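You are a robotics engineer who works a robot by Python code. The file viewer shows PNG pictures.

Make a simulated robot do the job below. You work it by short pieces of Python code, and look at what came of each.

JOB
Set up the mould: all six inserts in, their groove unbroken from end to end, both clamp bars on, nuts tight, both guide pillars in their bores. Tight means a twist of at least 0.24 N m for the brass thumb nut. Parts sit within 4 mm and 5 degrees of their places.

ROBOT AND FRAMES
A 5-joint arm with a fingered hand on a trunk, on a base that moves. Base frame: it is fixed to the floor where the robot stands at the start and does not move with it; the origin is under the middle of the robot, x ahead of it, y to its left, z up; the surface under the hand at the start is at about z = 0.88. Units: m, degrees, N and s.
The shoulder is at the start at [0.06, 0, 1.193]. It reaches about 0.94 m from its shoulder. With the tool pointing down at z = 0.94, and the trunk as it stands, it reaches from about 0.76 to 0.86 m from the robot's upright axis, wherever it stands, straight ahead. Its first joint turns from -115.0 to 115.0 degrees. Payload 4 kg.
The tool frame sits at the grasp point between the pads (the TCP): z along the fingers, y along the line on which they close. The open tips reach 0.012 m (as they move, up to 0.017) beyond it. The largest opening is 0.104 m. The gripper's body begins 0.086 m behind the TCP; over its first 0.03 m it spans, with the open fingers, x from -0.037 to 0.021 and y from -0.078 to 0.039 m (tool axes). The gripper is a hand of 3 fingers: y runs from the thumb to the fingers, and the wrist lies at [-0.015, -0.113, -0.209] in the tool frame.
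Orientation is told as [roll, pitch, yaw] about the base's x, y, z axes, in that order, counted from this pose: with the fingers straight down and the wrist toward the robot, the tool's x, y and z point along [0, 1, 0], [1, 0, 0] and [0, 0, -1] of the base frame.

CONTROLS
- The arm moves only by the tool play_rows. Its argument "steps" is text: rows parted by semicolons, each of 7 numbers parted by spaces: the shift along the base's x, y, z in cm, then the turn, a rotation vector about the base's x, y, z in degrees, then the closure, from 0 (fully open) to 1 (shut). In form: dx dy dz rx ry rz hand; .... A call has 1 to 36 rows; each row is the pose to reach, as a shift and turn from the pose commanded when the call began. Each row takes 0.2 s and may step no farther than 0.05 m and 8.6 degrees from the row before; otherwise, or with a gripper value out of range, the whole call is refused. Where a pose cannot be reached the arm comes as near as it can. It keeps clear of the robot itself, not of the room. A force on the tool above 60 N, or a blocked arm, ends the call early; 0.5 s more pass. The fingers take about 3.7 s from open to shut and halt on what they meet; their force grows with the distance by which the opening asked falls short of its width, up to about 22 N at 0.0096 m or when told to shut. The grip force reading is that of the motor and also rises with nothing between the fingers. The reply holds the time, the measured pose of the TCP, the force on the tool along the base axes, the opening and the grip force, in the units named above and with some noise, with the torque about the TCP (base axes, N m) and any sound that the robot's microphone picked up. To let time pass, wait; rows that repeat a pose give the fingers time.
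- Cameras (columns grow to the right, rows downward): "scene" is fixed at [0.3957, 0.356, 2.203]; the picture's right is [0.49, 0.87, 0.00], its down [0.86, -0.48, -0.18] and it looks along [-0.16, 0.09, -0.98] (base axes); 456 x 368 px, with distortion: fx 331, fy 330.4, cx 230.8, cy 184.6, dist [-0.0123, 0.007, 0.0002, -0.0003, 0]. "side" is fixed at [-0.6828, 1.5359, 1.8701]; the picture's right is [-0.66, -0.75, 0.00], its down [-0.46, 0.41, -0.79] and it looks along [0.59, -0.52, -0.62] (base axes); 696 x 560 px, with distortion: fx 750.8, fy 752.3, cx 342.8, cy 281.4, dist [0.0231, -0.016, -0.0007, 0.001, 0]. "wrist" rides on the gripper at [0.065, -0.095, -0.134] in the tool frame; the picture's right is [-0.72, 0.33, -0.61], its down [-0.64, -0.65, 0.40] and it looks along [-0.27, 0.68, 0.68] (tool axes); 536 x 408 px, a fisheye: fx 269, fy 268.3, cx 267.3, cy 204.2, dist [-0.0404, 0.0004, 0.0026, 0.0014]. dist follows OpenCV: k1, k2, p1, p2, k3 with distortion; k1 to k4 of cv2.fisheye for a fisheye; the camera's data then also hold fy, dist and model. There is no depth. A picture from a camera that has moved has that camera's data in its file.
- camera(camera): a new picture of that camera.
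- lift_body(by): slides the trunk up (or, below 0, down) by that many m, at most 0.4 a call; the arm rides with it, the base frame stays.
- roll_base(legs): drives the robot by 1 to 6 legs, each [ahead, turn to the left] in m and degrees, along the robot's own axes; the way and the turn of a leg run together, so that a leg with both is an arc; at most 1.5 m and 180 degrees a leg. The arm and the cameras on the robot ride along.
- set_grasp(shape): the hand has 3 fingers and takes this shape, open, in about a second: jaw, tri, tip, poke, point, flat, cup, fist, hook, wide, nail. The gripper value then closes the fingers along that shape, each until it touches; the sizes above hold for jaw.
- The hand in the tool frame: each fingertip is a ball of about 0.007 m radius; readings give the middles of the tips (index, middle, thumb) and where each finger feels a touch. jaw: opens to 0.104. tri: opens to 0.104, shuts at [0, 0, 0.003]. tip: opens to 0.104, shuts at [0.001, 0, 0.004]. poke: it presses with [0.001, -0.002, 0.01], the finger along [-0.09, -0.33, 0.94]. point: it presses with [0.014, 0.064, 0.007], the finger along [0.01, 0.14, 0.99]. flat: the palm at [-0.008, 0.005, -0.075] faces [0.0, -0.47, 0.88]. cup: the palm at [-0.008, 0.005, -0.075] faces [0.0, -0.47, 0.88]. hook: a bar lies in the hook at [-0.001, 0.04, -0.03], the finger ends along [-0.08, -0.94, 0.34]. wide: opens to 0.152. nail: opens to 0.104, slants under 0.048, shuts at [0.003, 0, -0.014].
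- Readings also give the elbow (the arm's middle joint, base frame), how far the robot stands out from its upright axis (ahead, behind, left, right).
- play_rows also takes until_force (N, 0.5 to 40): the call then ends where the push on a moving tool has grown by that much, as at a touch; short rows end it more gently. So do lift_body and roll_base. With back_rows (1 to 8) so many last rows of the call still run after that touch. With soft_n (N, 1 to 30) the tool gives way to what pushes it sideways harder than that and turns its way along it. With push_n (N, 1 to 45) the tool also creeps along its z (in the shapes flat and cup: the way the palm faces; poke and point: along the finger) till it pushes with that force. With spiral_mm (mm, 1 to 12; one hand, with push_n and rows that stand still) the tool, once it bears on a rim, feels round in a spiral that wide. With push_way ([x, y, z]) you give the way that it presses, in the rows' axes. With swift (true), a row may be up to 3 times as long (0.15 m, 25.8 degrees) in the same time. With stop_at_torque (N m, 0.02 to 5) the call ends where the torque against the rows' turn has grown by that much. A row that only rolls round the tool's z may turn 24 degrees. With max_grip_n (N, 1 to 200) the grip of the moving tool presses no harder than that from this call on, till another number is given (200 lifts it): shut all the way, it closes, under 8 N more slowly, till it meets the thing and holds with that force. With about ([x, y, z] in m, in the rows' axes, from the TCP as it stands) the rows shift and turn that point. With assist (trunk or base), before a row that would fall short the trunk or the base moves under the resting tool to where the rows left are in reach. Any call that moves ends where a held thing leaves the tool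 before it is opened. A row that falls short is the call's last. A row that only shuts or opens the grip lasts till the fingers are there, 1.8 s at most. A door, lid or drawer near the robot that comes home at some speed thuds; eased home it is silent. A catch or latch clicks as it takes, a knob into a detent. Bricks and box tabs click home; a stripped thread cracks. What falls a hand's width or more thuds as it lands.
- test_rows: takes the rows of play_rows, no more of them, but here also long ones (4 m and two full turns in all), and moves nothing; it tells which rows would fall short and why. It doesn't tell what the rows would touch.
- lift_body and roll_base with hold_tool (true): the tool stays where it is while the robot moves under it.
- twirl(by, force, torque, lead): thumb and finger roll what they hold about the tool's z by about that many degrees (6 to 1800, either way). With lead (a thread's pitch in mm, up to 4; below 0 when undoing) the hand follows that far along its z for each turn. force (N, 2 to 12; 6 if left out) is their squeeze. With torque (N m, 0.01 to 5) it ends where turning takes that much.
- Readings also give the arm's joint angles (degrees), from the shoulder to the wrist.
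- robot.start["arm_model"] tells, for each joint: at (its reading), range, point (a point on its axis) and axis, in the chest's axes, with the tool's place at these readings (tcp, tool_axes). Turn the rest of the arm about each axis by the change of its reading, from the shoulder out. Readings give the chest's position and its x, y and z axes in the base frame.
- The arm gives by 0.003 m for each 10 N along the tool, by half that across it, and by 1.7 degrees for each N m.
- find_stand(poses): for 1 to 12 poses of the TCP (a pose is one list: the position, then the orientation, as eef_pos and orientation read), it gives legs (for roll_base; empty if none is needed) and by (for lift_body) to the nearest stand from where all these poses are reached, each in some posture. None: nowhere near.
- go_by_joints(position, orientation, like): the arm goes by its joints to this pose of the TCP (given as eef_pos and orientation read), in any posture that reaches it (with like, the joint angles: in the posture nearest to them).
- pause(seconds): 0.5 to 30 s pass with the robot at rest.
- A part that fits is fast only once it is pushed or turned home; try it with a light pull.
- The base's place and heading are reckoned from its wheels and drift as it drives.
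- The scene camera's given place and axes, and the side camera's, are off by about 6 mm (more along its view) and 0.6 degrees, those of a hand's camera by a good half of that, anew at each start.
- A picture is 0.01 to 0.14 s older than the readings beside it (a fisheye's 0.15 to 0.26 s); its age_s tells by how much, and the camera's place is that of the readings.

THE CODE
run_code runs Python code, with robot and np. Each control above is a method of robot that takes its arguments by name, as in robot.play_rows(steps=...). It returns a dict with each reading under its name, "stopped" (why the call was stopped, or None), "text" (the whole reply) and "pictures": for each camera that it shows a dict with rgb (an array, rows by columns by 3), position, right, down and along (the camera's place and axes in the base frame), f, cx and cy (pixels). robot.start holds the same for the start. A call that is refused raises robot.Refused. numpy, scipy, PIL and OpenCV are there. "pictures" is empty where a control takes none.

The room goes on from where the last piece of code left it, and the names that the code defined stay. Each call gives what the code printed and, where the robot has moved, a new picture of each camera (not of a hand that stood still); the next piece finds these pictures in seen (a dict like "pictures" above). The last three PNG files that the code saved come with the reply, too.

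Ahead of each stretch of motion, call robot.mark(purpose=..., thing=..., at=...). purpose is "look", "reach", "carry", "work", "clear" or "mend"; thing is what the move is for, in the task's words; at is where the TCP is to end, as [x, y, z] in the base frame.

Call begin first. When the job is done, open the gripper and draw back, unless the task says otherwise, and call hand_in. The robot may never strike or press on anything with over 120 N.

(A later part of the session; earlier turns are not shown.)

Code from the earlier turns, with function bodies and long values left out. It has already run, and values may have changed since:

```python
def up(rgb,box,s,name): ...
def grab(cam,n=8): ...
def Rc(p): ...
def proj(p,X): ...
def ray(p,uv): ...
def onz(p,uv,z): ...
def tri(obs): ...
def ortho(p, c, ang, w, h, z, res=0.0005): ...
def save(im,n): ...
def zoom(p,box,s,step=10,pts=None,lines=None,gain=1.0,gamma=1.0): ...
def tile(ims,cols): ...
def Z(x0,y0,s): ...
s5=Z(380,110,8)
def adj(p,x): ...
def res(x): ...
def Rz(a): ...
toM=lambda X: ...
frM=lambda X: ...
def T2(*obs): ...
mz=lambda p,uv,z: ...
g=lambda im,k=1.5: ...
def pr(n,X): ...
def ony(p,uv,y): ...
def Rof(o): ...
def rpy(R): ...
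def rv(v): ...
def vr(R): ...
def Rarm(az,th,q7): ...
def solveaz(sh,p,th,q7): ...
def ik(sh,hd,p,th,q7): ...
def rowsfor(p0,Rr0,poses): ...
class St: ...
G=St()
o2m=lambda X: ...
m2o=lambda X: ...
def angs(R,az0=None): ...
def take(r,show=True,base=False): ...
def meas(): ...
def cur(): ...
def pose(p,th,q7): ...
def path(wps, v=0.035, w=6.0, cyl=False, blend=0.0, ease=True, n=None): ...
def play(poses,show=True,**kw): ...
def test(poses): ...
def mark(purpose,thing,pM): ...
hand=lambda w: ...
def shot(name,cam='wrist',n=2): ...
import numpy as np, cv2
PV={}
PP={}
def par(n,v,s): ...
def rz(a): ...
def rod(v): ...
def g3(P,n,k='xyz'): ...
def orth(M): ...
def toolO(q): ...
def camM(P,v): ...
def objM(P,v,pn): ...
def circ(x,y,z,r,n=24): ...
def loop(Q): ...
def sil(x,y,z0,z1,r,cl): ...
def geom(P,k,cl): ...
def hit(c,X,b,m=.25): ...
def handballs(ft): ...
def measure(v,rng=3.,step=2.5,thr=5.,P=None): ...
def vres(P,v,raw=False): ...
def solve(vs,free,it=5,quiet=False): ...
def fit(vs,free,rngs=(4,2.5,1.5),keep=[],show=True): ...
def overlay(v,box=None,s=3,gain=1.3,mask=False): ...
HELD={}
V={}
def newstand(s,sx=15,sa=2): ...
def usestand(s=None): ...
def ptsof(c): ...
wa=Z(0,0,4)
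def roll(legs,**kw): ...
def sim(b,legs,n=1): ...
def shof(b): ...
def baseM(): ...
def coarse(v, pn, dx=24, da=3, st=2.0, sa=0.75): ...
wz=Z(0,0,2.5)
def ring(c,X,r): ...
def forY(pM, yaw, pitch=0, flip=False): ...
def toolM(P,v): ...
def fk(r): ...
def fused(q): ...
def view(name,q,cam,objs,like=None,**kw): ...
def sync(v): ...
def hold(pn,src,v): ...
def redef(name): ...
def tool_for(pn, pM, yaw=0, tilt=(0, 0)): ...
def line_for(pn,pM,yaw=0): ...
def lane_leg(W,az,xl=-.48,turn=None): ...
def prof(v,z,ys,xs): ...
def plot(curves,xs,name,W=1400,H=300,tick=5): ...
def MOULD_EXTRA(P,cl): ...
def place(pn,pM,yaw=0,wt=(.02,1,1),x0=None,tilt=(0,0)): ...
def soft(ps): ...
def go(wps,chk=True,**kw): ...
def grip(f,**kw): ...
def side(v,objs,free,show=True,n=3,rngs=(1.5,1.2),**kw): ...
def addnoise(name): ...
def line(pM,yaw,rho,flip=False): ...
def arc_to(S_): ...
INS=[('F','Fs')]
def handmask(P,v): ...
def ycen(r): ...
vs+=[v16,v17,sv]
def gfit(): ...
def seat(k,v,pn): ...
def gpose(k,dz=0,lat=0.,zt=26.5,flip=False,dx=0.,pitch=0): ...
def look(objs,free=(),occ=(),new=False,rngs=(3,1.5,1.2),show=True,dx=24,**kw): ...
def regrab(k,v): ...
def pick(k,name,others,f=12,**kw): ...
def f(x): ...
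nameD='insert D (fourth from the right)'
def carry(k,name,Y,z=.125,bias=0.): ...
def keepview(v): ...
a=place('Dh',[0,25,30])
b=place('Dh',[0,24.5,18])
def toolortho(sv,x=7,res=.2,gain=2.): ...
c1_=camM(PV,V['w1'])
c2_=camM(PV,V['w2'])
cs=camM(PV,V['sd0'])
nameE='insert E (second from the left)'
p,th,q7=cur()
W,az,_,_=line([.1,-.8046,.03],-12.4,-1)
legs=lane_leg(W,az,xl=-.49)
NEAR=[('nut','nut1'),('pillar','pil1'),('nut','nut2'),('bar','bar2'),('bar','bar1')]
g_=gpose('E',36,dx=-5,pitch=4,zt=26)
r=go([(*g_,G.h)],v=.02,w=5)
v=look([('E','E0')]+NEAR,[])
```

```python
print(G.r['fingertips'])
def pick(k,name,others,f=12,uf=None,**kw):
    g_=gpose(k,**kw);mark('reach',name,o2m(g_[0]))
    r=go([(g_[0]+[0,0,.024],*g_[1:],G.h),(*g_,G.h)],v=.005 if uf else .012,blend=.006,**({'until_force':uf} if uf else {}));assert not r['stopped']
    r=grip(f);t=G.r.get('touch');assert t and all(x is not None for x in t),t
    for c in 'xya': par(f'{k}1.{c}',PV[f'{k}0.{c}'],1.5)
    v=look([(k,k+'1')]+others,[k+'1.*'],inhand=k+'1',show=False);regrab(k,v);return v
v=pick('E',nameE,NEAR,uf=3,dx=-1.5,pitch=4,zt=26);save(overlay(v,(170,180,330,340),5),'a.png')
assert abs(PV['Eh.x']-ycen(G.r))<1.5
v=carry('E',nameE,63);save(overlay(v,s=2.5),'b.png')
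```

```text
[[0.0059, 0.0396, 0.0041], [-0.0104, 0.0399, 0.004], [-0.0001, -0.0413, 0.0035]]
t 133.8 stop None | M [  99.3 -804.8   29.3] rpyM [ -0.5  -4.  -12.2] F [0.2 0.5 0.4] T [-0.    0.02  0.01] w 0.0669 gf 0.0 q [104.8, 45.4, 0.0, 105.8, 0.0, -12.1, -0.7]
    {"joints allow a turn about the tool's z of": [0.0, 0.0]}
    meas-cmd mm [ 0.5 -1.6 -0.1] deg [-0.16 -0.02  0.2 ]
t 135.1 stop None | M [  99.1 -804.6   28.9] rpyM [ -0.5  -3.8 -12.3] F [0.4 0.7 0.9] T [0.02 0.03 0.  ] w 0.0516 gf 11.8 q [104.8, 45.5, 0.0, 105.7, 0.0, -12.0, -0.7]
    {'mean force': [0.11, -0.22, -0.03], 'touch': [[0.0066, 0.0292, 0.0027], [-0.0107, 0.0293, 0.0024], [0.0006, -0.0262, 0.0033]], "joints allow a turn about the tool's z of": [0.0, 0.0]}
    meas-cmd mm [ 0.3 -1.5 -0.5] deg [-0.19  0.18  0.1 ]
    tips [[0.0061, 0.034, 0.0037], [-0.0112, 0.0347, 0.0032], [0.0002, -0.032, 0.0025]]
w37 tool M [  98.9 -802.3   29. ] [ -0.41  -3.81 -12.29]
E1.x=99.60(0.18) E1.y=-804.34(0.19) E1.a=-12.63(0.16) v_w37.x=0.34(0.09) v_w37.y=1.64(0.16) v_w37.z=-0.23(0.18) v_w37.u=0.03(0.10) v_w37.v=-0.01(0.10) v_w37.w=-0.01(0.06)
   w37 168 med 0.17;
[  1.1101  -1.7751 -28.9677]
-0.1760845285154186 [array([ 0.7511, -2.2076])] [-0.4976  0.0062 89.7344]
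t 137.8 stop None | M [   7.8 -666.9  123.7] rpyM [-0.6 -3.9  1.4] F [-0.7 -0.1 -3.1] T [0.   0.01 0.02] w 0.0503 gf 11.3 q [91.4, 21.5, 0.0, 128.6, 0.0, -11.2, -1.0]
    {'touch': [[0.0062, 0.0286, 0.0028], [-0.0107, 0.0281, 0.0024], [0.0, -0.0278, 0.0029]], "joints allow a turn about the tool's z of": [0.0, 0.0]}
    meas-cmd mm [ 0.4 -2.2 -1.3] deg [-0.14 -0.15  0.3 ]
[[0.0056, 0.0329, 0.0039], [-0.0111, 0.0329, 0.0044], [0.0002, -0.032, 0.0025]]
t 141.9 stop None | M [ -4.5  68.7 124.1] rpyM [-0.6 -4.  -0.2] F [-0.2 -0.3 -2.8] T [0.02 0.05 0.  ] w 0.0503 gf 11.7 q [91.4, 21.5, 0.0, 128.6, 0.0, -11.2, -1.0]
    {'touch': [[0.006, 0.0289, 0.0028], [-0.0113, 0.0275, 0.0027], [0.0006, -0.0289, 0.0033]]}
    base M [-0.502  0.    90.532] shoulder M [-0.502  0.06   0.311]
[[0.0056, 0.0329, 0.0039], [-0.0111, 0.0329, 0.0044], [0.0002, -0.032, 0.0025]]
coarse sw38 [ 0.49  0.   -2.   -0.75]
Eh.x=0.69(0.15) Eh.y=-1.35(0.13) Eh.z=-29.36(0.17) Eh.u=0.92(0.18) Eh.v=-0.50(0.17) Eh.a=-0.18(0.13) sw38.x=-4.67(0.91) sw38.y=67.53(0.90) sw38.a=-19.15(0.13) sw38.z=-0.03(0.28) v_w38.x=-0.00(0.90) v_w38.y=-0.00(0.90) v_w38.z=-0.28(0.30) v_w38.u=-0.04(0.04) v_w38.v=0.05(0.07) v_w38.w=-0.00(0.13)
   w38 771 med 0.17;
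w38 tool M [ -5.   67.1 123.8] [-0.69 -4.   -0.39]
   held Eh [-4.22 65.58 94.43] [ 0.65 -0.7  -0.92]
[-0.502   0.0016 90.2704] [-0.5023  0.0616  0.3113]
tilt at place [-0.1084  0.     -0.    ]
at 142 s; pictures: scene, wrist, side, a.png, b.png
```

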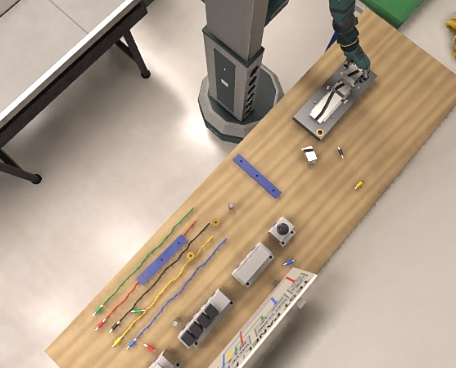

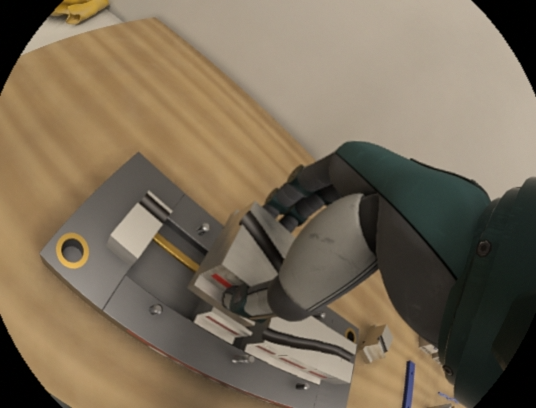

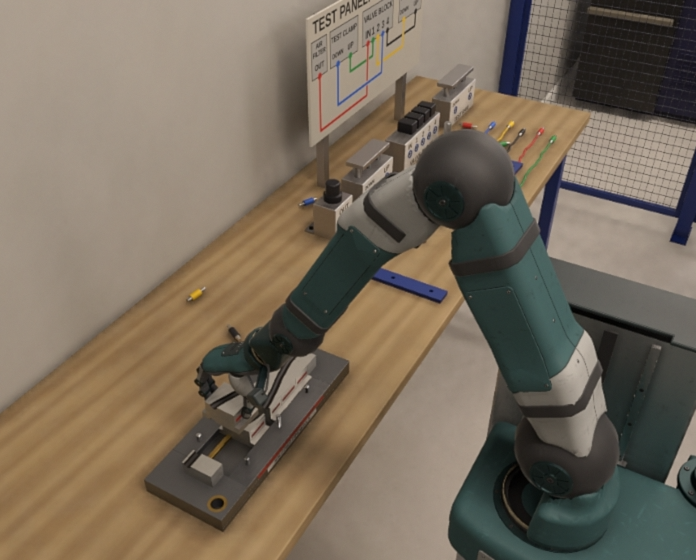

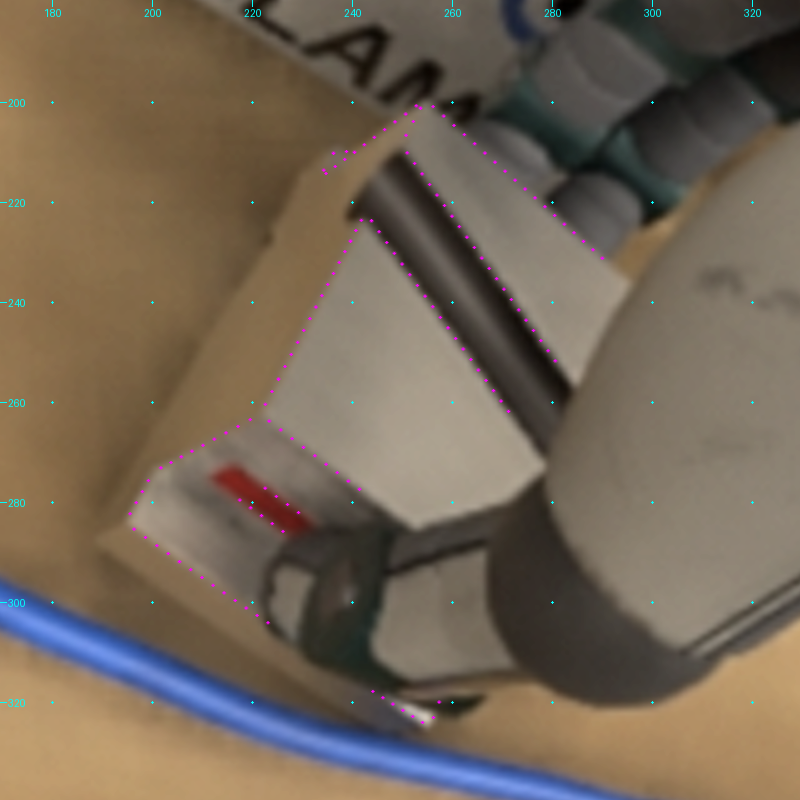

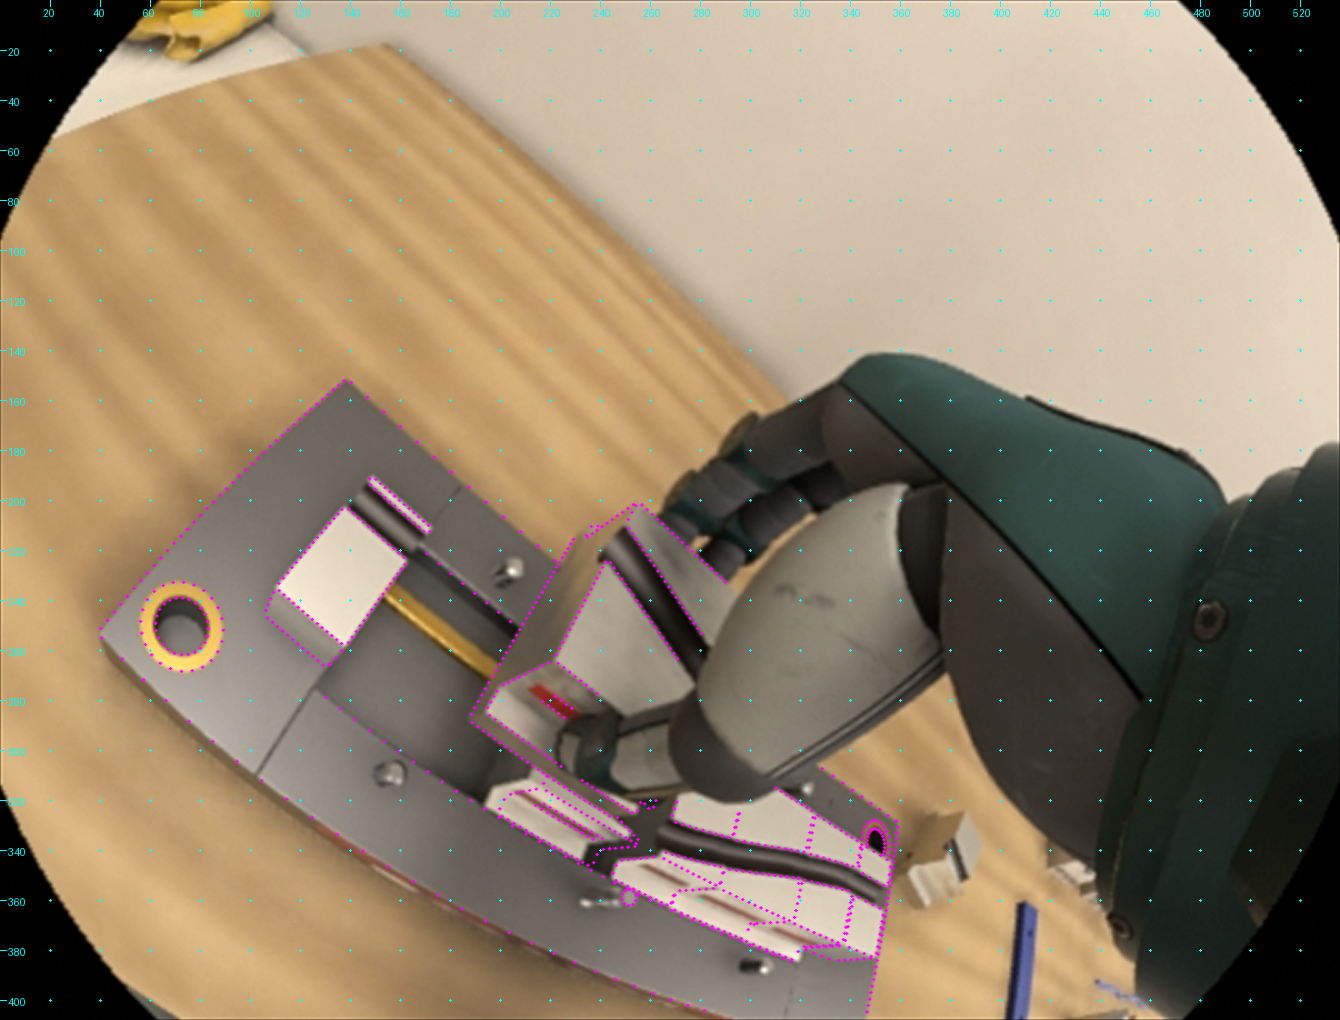

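```python
keepview(v)
a=place('Eh',[0,81,74]);b=place('Eh',[0,80,44]);c=place('Eh',[0,75,33.5])
r=go([(*a,1),(*b,1),(*c,1)],v=.012,blend=.01);print(G.r['fingertips']);assert not r['stopped']
v=look([('mould',None),('E','Eh')]+INS,['Eh.*'],show=False)
a=place('Eh',[0,68,30.5]);b=place('Eh',[0,65.5,19.3]);c=place('Eh',[0,60,18.8])
r=go([(*a,1),(*b,1),(*c,1)],v=.0022,w=2,blend=.002,chk=False,until_force=6);print(G.r['fingertips'])
PV['Ds.y']=15.3;PP['Ds.y']=(15.3,3)
v=look([('mould',None),('E','Eh')]+INS,['Eh.*'],show=False)
save(overlay(v,(100,150,420,400),4),'a.png')
```

```text
t 144.0 stop None | M [-0.4 77.5 62.4] rpyM [-0.3 -3.3  0.3] F [ 0.   0.7 -2.7] T [ 0.03 -0.04  0.  ] w 0.0501 gf 12.0 q [90.3, 31.7, 0.0, 126.5, 0.0, -18.5, -0.5]
    {'touch': [[0.0066, 0.0278, 0.0031], [-0.0118, 0.0291, 0.0045], [0.001, -0.0278, 0.0031]], "joints allow a turn about the tool's z of": [0.0, 0.0]}
    meas-cmd mm [-0.3  1.1 -0.5] deg [ 0.12  0.05 -0.16]
[[0.0056, 0.0329, 0.0039], [-0.0111, 0.0329, 0.0044], [0.0002, -0.032, 0.0025]]
w39 tool M [-0.1 76.1 63.5] [-0.28 -3.3   0.36]
   held Eh [ 0.06 74.71 34.56] [0.82 0.54 0.31]
t 146.9 stop None | M [-1.8 63.4 47.8] rpyM [-1.5 -3.7  0.2] F [ 2.7  4.8 -1.5] T [0.05 0.03 0.07] w 0.0502 gf 12.4 q [91.8, 34.1, 0.0, 126.8, 0.0, -21.7, -2.2]
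    {'touch': [[0.0072, 0.0289, 0.0038], [-0.0111, 0.0291, 0.0029], [0.0016, -0.0282, 0.0032]], "joints allow a turn about the tool's z of": [0.0, 0.0]}
    meas-cmd mm [-1.8  1.   0.1] deg [-0.16  0.09  0.12]
[[0.0067, 0.0327, 0.0041], [-0.0117, 0.0333, 0.0028], [0.0004, -0.0331, 0.0025]]
w40 tool M [-1.2 63.3 47.6] [-1.34 -3.86  0.26]
   held Eh [ 0.04 61.79 18.24] [-0.24 -0.86 -0.02]
at 147 s; pictures: scene, wrist, side, a.png
```

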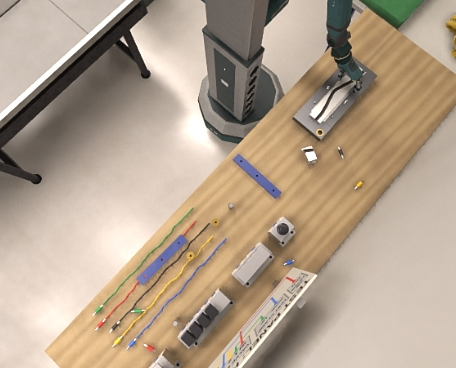

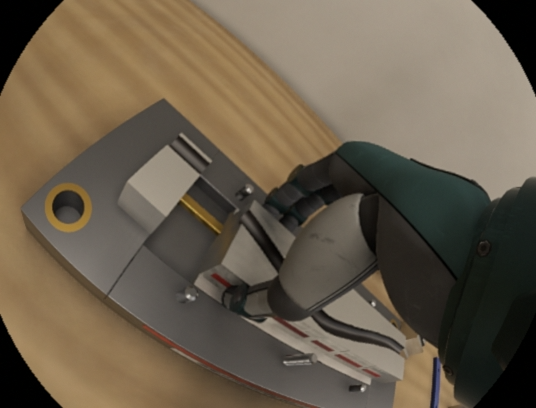

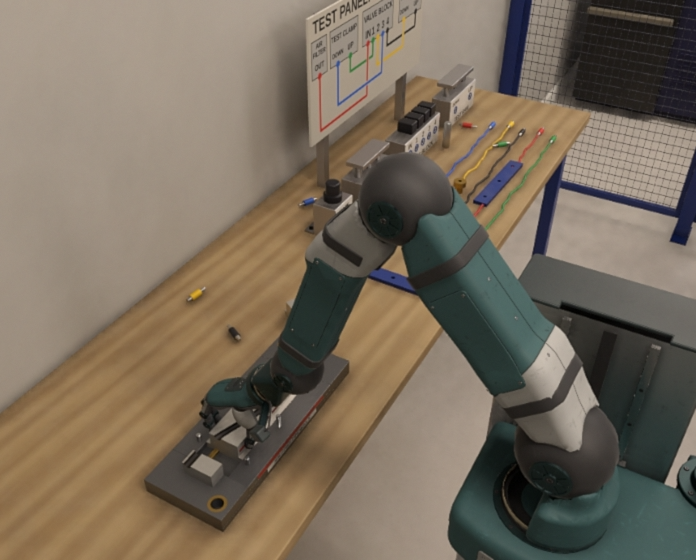

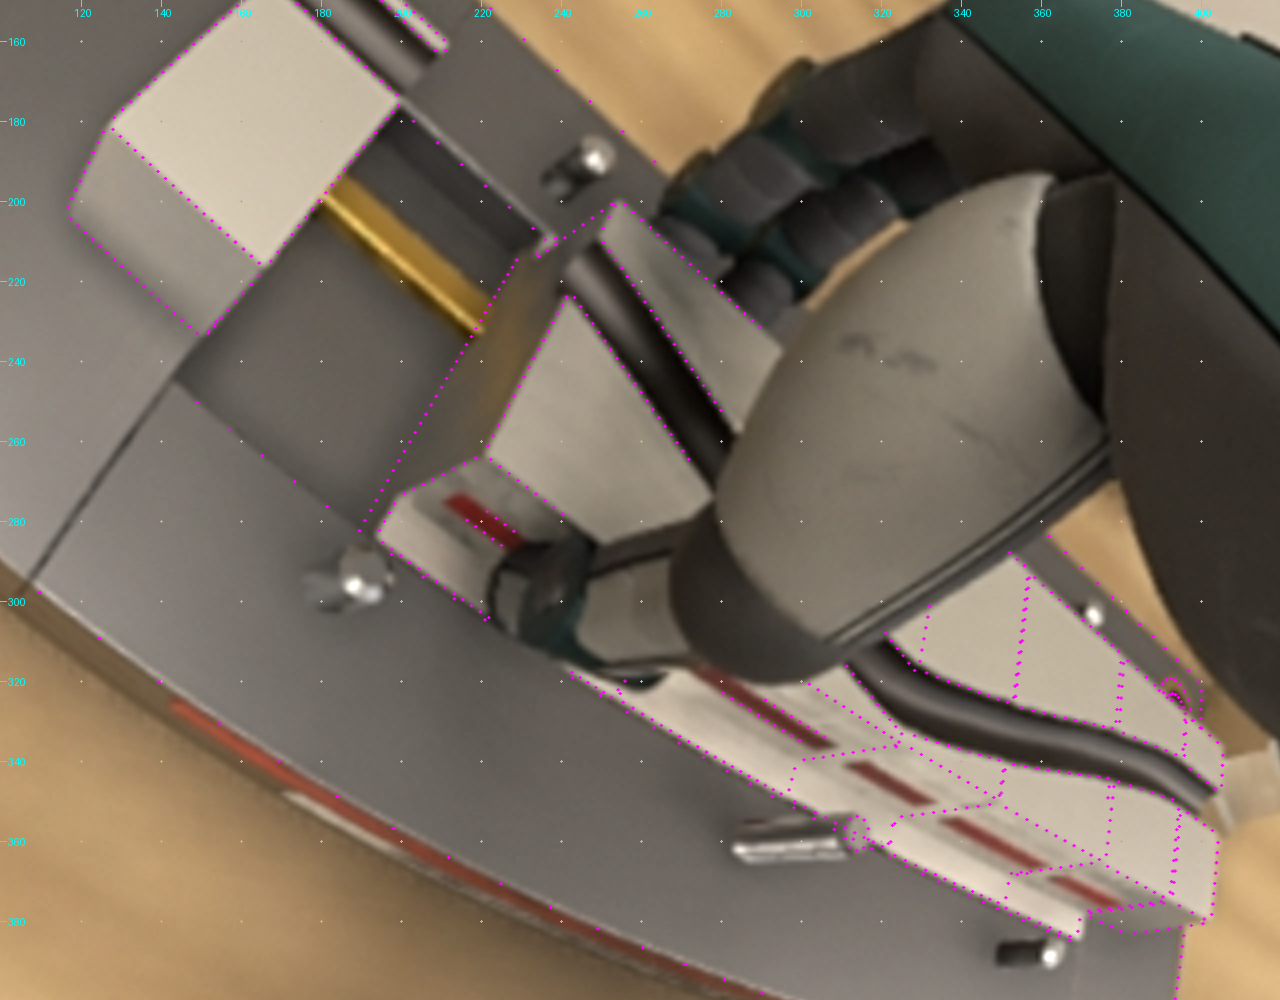

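```python
nameB='insert B (left-most of the groove)'
a=place('Eh',[.5,62.3,18.2]);seat('E',v,'Eh');INS.append(('E','Es'))
ps=path([(*a,1)],n=1,ease=False);mark('clear',nameE,[0,.063,.123])
r=play(ps+[(*ps[-1][:2],hand(.063))]);print(G.r['fingertips'])
for c in 'xy': par('G0.'+c,PV['B0.'+c],1)
par('G0.a',PV['B0.a']-180,1)
W,az,thB,q7B=line([PV['B0.x']/1000,PV['B0.y']/1000,.03],PV['G0.a'],8.5);print(W,az,thB,q7B)
p,th,q7=cur();r=go([(p+[0,0,.035],th,q7,G.h),(p+[0,0,.075],thB,q7B,hand(.072))],v=.015,w=5,blend=.01)
v=look([('mould',None)]+INS,['Es.*']);keepview(v)
legs=lane_leg(W,az,turn=-4);legs[0][0]*=1.02;print(legs,sim(baseM(),legs))
mark('reach',nameB,[.081,-.274,.03]);r=roll(legs)
v=look([('mould',None),('B','B0')]+INS,new=True);print(baseM(),o2m(G.sh));keepview(v)
g_=gpose('G',38);print(g_)
r=go([(g_[0]+[0,0,.03],*g_[1:],G.h),(*g_,G.h)],v=.03,w=5,blend=.03)
v=look([('B','B0'),('mould',None),('bar','bar1')]+INS,['B0.*']);keepview(v)
save(overlay(v,s=2.5),'a.png')
```

```text
t 148.3 stop None | M [-1.3 63.1 46.6] rpyM [-1.5 -3.   0.2] F [ 0.5 -0.7  0. ] T [0.04 0.02 0.  ] w 0.0645 gf 0.0 q [91.8, 34.2, 0.0, 126.1, 0.0, -20.5, -2.2]
    {"joints allow a turn about the tool's z of": [0.0, 0.0]}
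    meas-cmd mm [-0.7 -1.1 -1. ] deg [-0.14 -0.05 -0.04]
[[0.0064, 0.0388, 0.0035], [-0.0106, 0.0389, 0.0036], [0.0006, -0.0406, 0.0032]]
[-0.0409 -0.2609] -17.141214864411424 142.1727280840439 13.946356815911527
t 150.5 stop None | M [  1.4  61.9 121.5] rpyM [  8.2  -0.  -13.3] F [ 0.5 -0.7 -0.1] T [-0.01  0.    0.02] w 0.0726 gf 0.0 q [92.8, 22.7, 0.0, 126.0, 0.0, -6.5, 13.5]
    {"joints allow a turn about the tool's z of": [0.0, 0.0]}
    meas-cmd mm [ 2.2 -1.3 -1.1] deg [-0.3  -0.03  0.35]
Es.x=-0.37(0.20) Es.y=62.20(0.30) Es.z=18.04(0.38) Es.u=0.06(0.42) Es.v=0.16(0.32) Es.a=0.20(0.20) v_w41.x=-0.79(0.12) v_w41.y=-1.08(0.09) v_w41.z=-0.75(0.13) v_w41.u=0.08(0.04) v_w41.v=0.15(0.08) v_w41.w=-0.11(0.02)
   w41 715 med 0.18;
w41 tool M [  0.2  62.  121.4] [  8.28   0.14 -13.36]
[[np.float64(-0.18555678964506828), -4]] [[-0.506  -0.1822 86.3248]]
t 152.1 stop None | M [  -3.1 -155.9  121.1] rpyM [  8.2   0.  -17.4] F [-0.   0.2  0.1] T [-0.03 -0.02 -0.01] w 0.0726 gf 0.3 q [92.8, 22.7, 0.0, 126.0, 0.0, -6.6, 13.5]
    base M [-0.508 -0.182 86.299] shoulder M [-0.504 -0.122  0.31 ]
coarse sw42 [ 0.51  0.   -4.    0.  ]
sw42.x=-2.85(0.90) sw42.y=-161.06(0.91) sw42.a=-19.30(0.13) sw42.z=0.09(0.29) v_w42.x=0.00(0.90) v_w42.y=-0.02(0.90) v_w42.z=0.78(0.32) v_w42.u=0.16(0.07) v_w42.v=0.20(0.07) v_w42.w=-0.00(0.13)
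   w42 695 med 0.2;
w42 tool M [  -2.2 -161.1  121.7] [  8.3    0.2  -17.41]
[-0.5079 -0.1854 86.1503] [-0.5039 -0.1255  0.3098]
(array([0.2475, 0.8472, 0.9486]), np.float64(142.06367408933622), np.float64(14.823680554105286))
t 154.0 stop None | M [  82.1 -276.5   66.1] rpyM [  8.8   0.  -28.1] F [1.7 0.5 0.1] T [-0.02  0.02 -0.04] w 0.0726 gf 0.1 q [102.6, 41.2, 0.0, 104.5, 0.0, -3.6, 14.6]
    {"joints allow a turn about the tool's z of": [0.0, 0.0]}
    meas-cmd mm [ 2.  -2.5 -1.8] deg [-0.25  0.04  0.14]
B0.x=80.77(0.16) B0.y=-275.47(0.43) B0.a=150.79(0.47) v_w43.x=-0.62(0.11) v_w43.y=4.30(0.47) v_w43.z=2.43(0.21) v_w43.u=0.29(0.07) v_w43.v=-0.07(0.08) v_w43.w=-0.03(0.04)
   w43 226 med 0.16;
w43 tool M [  82.  -271.6   68.7] [  9.17   0.03 -28.11]
at 154 s; pictures: scene, wrist, side, a.png
```

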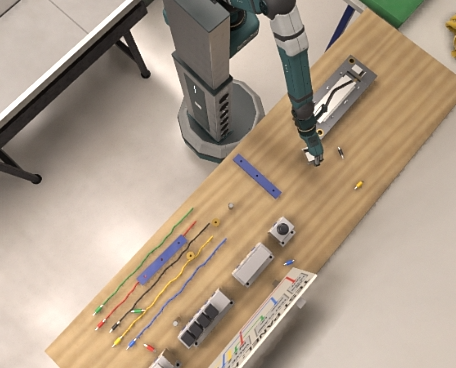

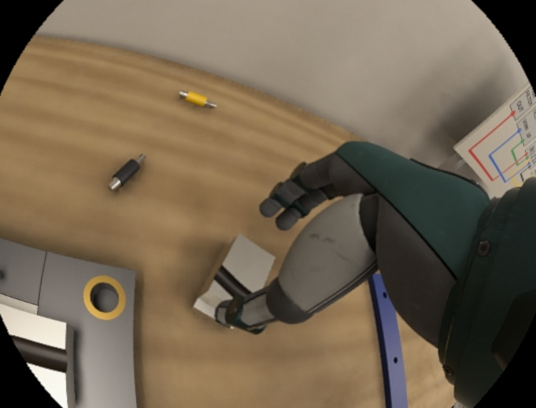

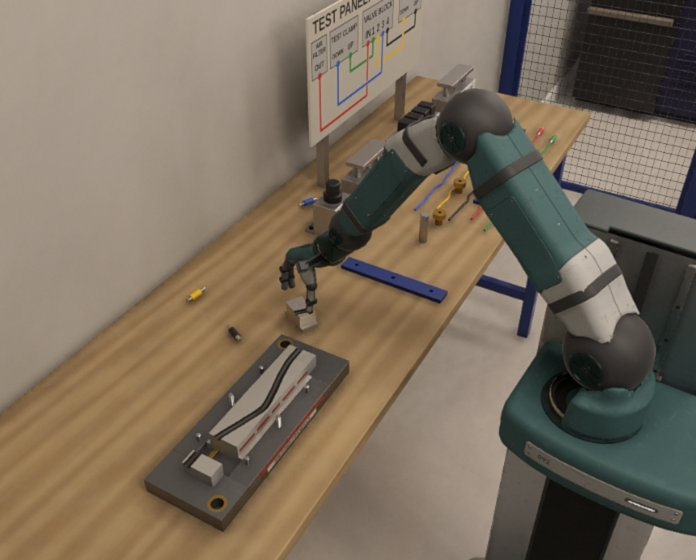

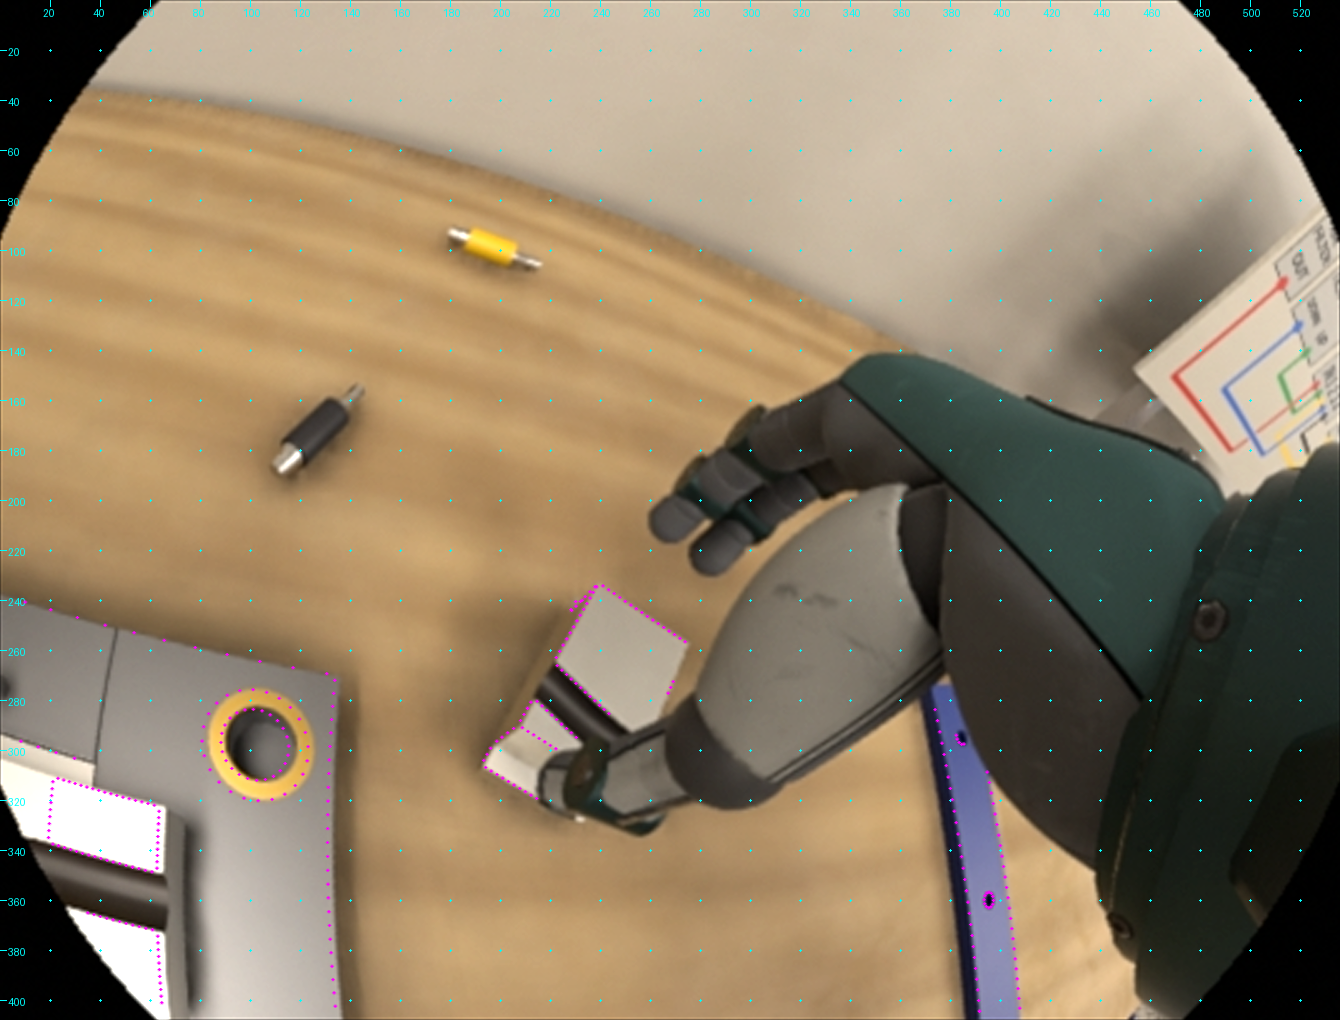

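```python
PV['v_w43.y']+=1.3;PV['B0.y']+=1.3;fit([v],['v_w43.*','B0.*'],(3,2,1.2));gfit();sync(v)
save(overlay(v,s=2),'a.png')
for c in 'xy': par('G0.'+c,PV['B0.'+c],1)
par('G0.a',PV['B0.a']-180,1)
g_=gpose('G');mark('reach',nameB,o2m(g_[0]))
r=go([(g_[0]+[0,0,.024],*g_[1:],G.h),(*g_,G.h)],v=.012,blend=.006)
r=grip(12);assert all(x is not None for x in G.r['touch'])
for c in 'xya': par(f'B1.{c}',PV[f'B0.{c}'],1.5)
v=look([('B','B1'),('mould',None)],['B1.*'],inhand='B1',occ=INS,show=False);regrab('B',v)
save(overlay(v,(170,180,330,340),5),'b.png')
print(line_for('Bh',[0,106.4,18]))
W,az,thf,q7f=line_for('Bh',[0,106.4,18])
legs=lane_leg(W,az,xl=-.49);print(legs,sim(baseM(),legs))
p,th,q7=cur()
ps=path([(p+[0,0,.05],th,q7,1),(m2o([.02,-.1,.15]),180,(q7+q7f)/2,1),(m2o([0,-.04,.125]),thf,q7f,1)],v=.03,w=7.5,blend=.03);test(ps)
```

```text
B0.x=80.71(0.13) B0.y=-274.32(0.12) B0.a=151.68(0.19) v_w43.x=-0.61(0.10) v_w43.y=5.92(0.08) v_w43.z=2.65(0.16) v_w43.u=0.13(0.05) v_w43.v=0.00(0.08) v_w43.w=-0.00(0.04)
   w43 300 med 0.12;
{'he.x': -1.22, 'he.y': 0.54, 'he.z': 0.33, 'he.u': -0.26, 'he.v': 0.02, 'he.w': 0.09, 'he.f': -0.0, 'zt': 881.11, 'L': 56.19, 'Lf': 72.37, 'm.py': 250.92, 'm.gl': 18.0, 'm.gr': 5.99, 'A.wd': 32.19, 'A.gl': -18.99, 'A.gr': -12.35, 'B.wd': 36.17, 'B.gl': 19.29, 'B.gr': 11.49, 'C.wd': 47.36, 'C.gl': -12.39, 'C.gr': 0.53, 'D.wd': 44.31, 'D.gl': -6.31, 'D.gr': -20.52, 'E.wd': 50.25, 'E.gl': 11.57, 'E.gr': -6.21, 'F.wd': 40.24, 'F.gl': 0.15, 'F.gr': 7.45}
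[('sd0', 0.12), ('sc0', 0.16), ('w0', 0.18), ('w1', 0.08), ('w2', 0.08), ('w3', 0.09), ('w4', 0.09), ('w5', 0.12), ('sd5', 0.13), ('w7', 0.13), ('w8', 0.17), ('w13', 0.1), ('sdw13', 0.13), ('w15', 0.08), ('w16', 0.11), ('w17', 0.11), ('sdw17', 0.09), ('w18', 0.11), ('w21', 0.2), ('w22', 0.17), ('w23', 0.12), ('w29', 0.1), ('w31', 0.12), ('w34', 0.16), ('w35', 0.08), ('w36', 0.11), ('w38', 0.15), ('w41', 0.14), ('w42', 0.13), ('w43', 0.12)]
t 155.6 stop None | M [  80.2 -277.4   27.4] rpyM [  9.   -0.2 -28.3] F [ 0.2 -1.1 -0.2] T [-0.02 -0.03 -0.01] w 0.0726 gf 0.0 q [103.0, 46.0, 0.0, 103.8, 0.0, -7.8, 14.7]
    {"joints allow a turn about the tool's z of": [0.0, 0.0]}
    meas-cmd mm [ 0.4 -3.9 -2.5] deg [-0.09 -0.19 -0.07]
t 157.1 stop None | M [  80.4 -277.5   27.4] rpyM [  9.   -0.2 -28.3] F [ 0.3 -0.   0.4] T [-0.03 -0.02 -0.01] w 0.0507 gf 11.5 q [103.0, 46.1, 0.0, 103.7, 0.0, -7.9, 14.7]
    {'mean force': [0.06, 0.01, 0.12], 'touch': [[0.0054, 0.0271, 0.004], [-0.0112, 0.0268, 0.0041], [0.0001, -0.0291, 0.0029]], "joints allow a turn about the tool's z of": [0.0, 0.0]}
    meas-cmd mm [ 0.6 -4.  -2.5] deg [-0.09 -0.19 -0.07]
    tips [[0.0055, 0.0305, 0.0043], [-0.0114, 0.0317, 0.0043], [-0.0003, -0.0338, 0.0028]]
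w44 tool M [  80.4 -274.2   27.9] [  8.96  -0.1  -28.44]
B1.x=79.47(0.19) B1.y=-273.54(0.13) B1.a=151.59(0.19) v_w44.x=-0.90(0.16) v_w44.y=3.63(0.08) v_w44.z=-0.18(0.18) v_w44.u=-0.00(0.10) v_w44.v=0.10(0.09) v_w44.w=-0.11(0.08)
   w44 207 med 0.16;
[  1.0928  -0.1865 -27.8611]
(array([0.1127, 0.1541]), np.float64(11.611972720897398), np.float64(218.00845823217034), np.float64(-165.3438984519586))
[array([0.1552, 3.6398])] [[-0.5011 -0.032  89.914 ]]
33 rows: would fall short: row 28, 29, 30, 31, 32, 33 (row 28: the arm can't take that pose from this posture; short by 0.007 m and 351.0 degrees; another posture of the arm reaches the last pose; with assist the robot looks for a place from which the rows are in reach)
at 157 s; pictures: scene, wrist, side, a.png, b.png
```

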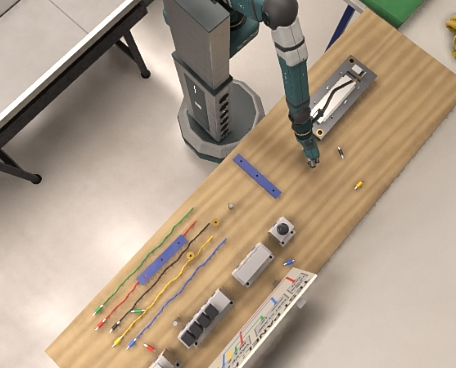

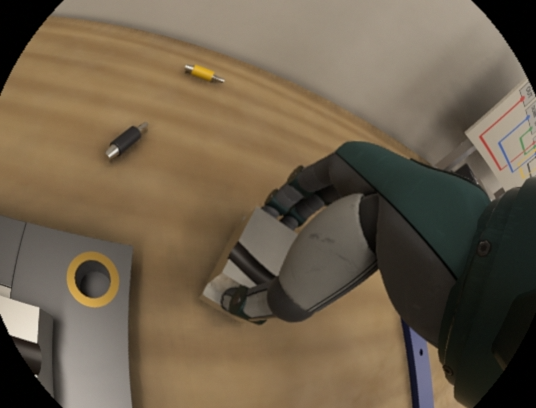

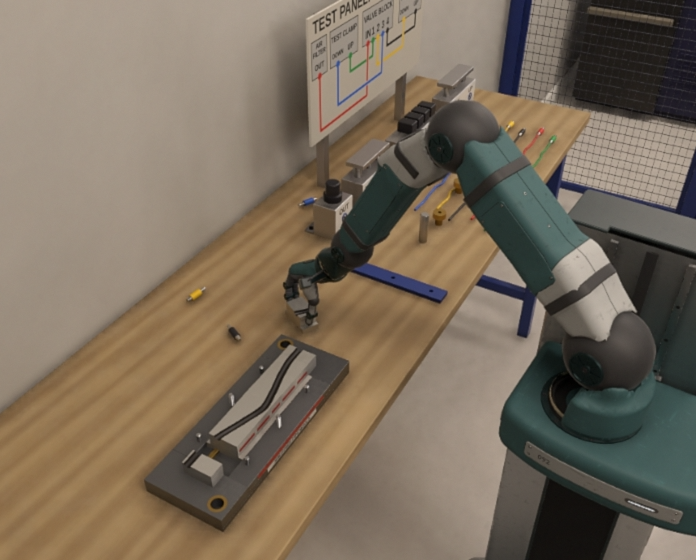

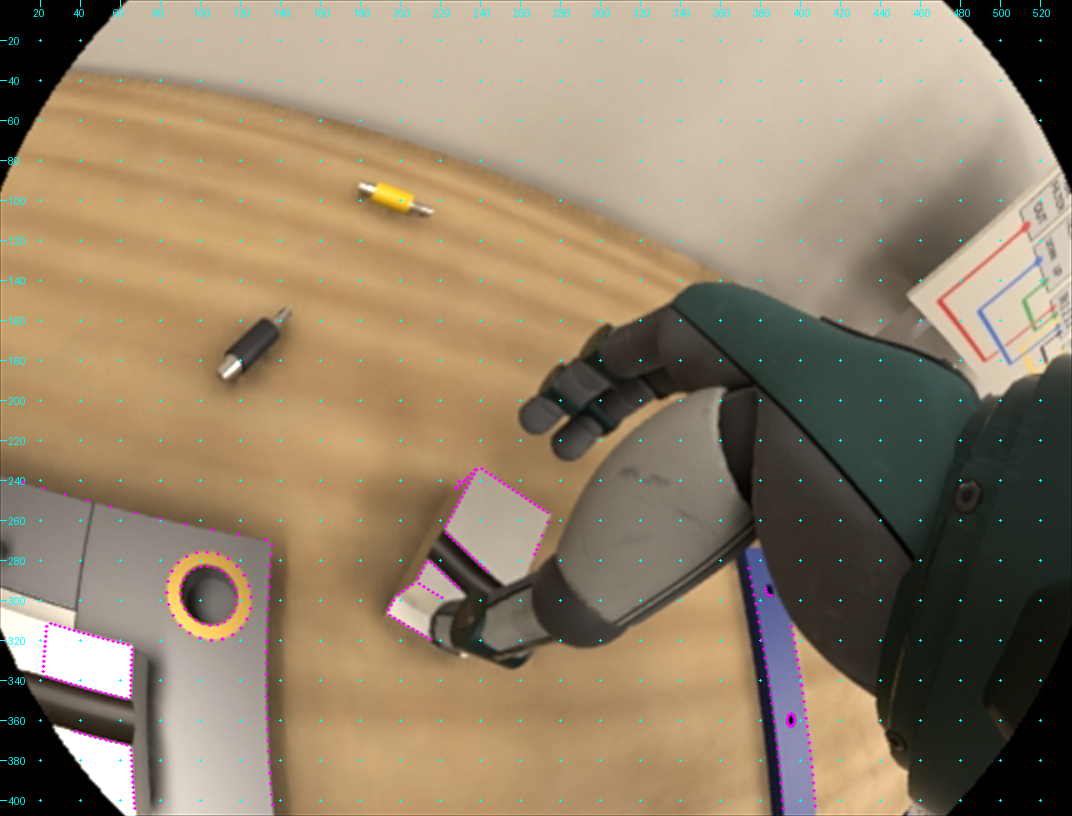

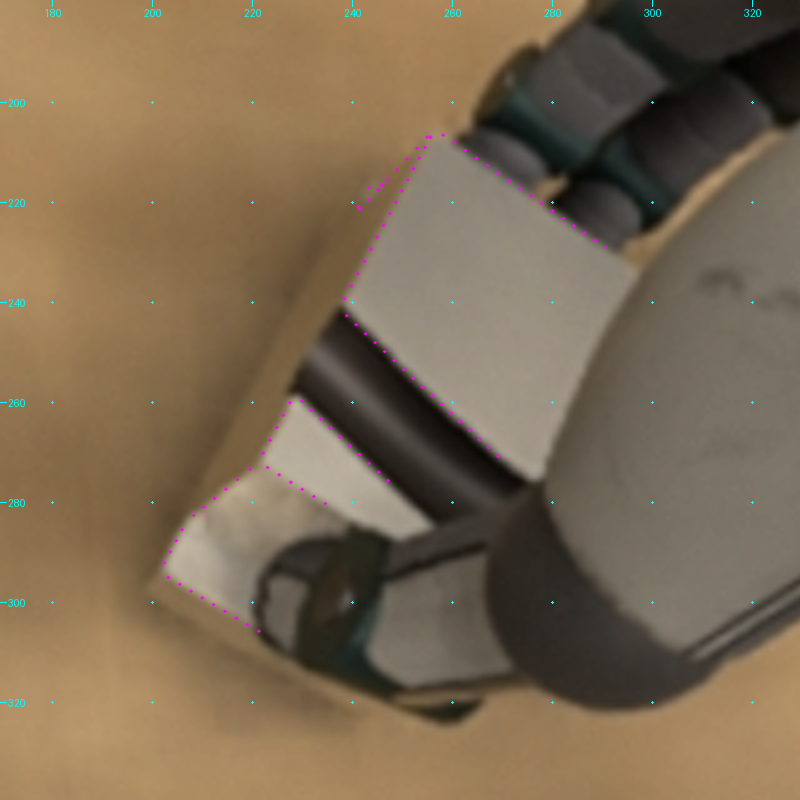

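```python
def rowsfor(p0,Rr0,poses):
    out=[];prev=np.zeros(3)
    for p,R,h in poses:
        w=vr(R@Rr0.T);n=np.linalg.norm(w)
        if n>90 and np.linalg.norm(w-w/n*360-prev)<np.linalg.norm(w-prev): w=w-w/n*360
        prev=w;out.append(' '.join(f'{x:.3f}' for x in [*((p-p0)*100),*w,h]))
    return '; '.join(out)
ps=soft(path([(p+[0,0,.065],th,q7,1),(m2o([.03,-.15,.15]),180,(q7+q7f)/2,1),(m2o([.01,-.075,.125]),thf,q7f,1)],v=.03,w=7.5,blend=.03))
if test(ps):
    mark('carry',nameB,[0,.106,.046]);r=play(ps);print(G.r['fingertips'])
    v=look([('mould',None),('B','Bh')]+INS,['Bh.*'],rngs=(5,3,1.5,1.2))
    save(overlay(v,s=2.5),'a.png');print(line_for('Bh',[0,106.4,18]))
```

```text
34 rows: every row is in reach
t 164.4 stop None | M [ 10.2 -76.5 123.6] rpyM [  9.1  -0.1 176.5] F [ 0.   0.7 -2.9] T [-0.04  0.01  0.01] w 0.0492 gf 12.1 q [78.1, 57.2, 0.0, 61.0, 0.0, 99.9, -165.3]
    {'touch': [[0.0062, 0.0266, 0.0043], [-0.0103, 0.0265, 0.0041], [-0.0004, -0.03, 0.0035]], "joints allow a turn about the tool's z of": [0.0, 0.0]}
    meas-cmd mm [ 0.7 -1.4 -1.4] deg [-0.13 -0.03 -0.22]
[[0.0055, 0.0305, 0.0043], [-0.0103, 0.0321, 0.0044], [-0.0005, -0.0354, 0.0028]]
Bh.x=3.51(0.23) Bh.y=-0.13(0.09) Bh.z=-26.54(0.29) Bh.u=0.88(0.18) Bh.v=-1.24(0.20) Bh.a=-0.39(0.13) v_w45.x=-0.42(0.11) v_w45.y=4.68(0.11) v_w45.z=0.22(0.12) v_w45.u=-0.04(0.04) v_w45.v=-0.09(0.07) v_w45.w=0.06(0.02)
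   w45 743 med 0.18;
w45 tool M [  9.7 -72.1 124.7] [  9.05  -0.11 176.57]
   held Bh [ 13.23 -72.46  98.17] [ 0.75 -1.24 -3.77]
(array([0.1148, 0.1583]), np.float64(12.754723064186265), np.float64(219.39898778880476), np.float64(-164.38402533098454))
at 164 s; pictures: scene, wrist, side, a.png
```

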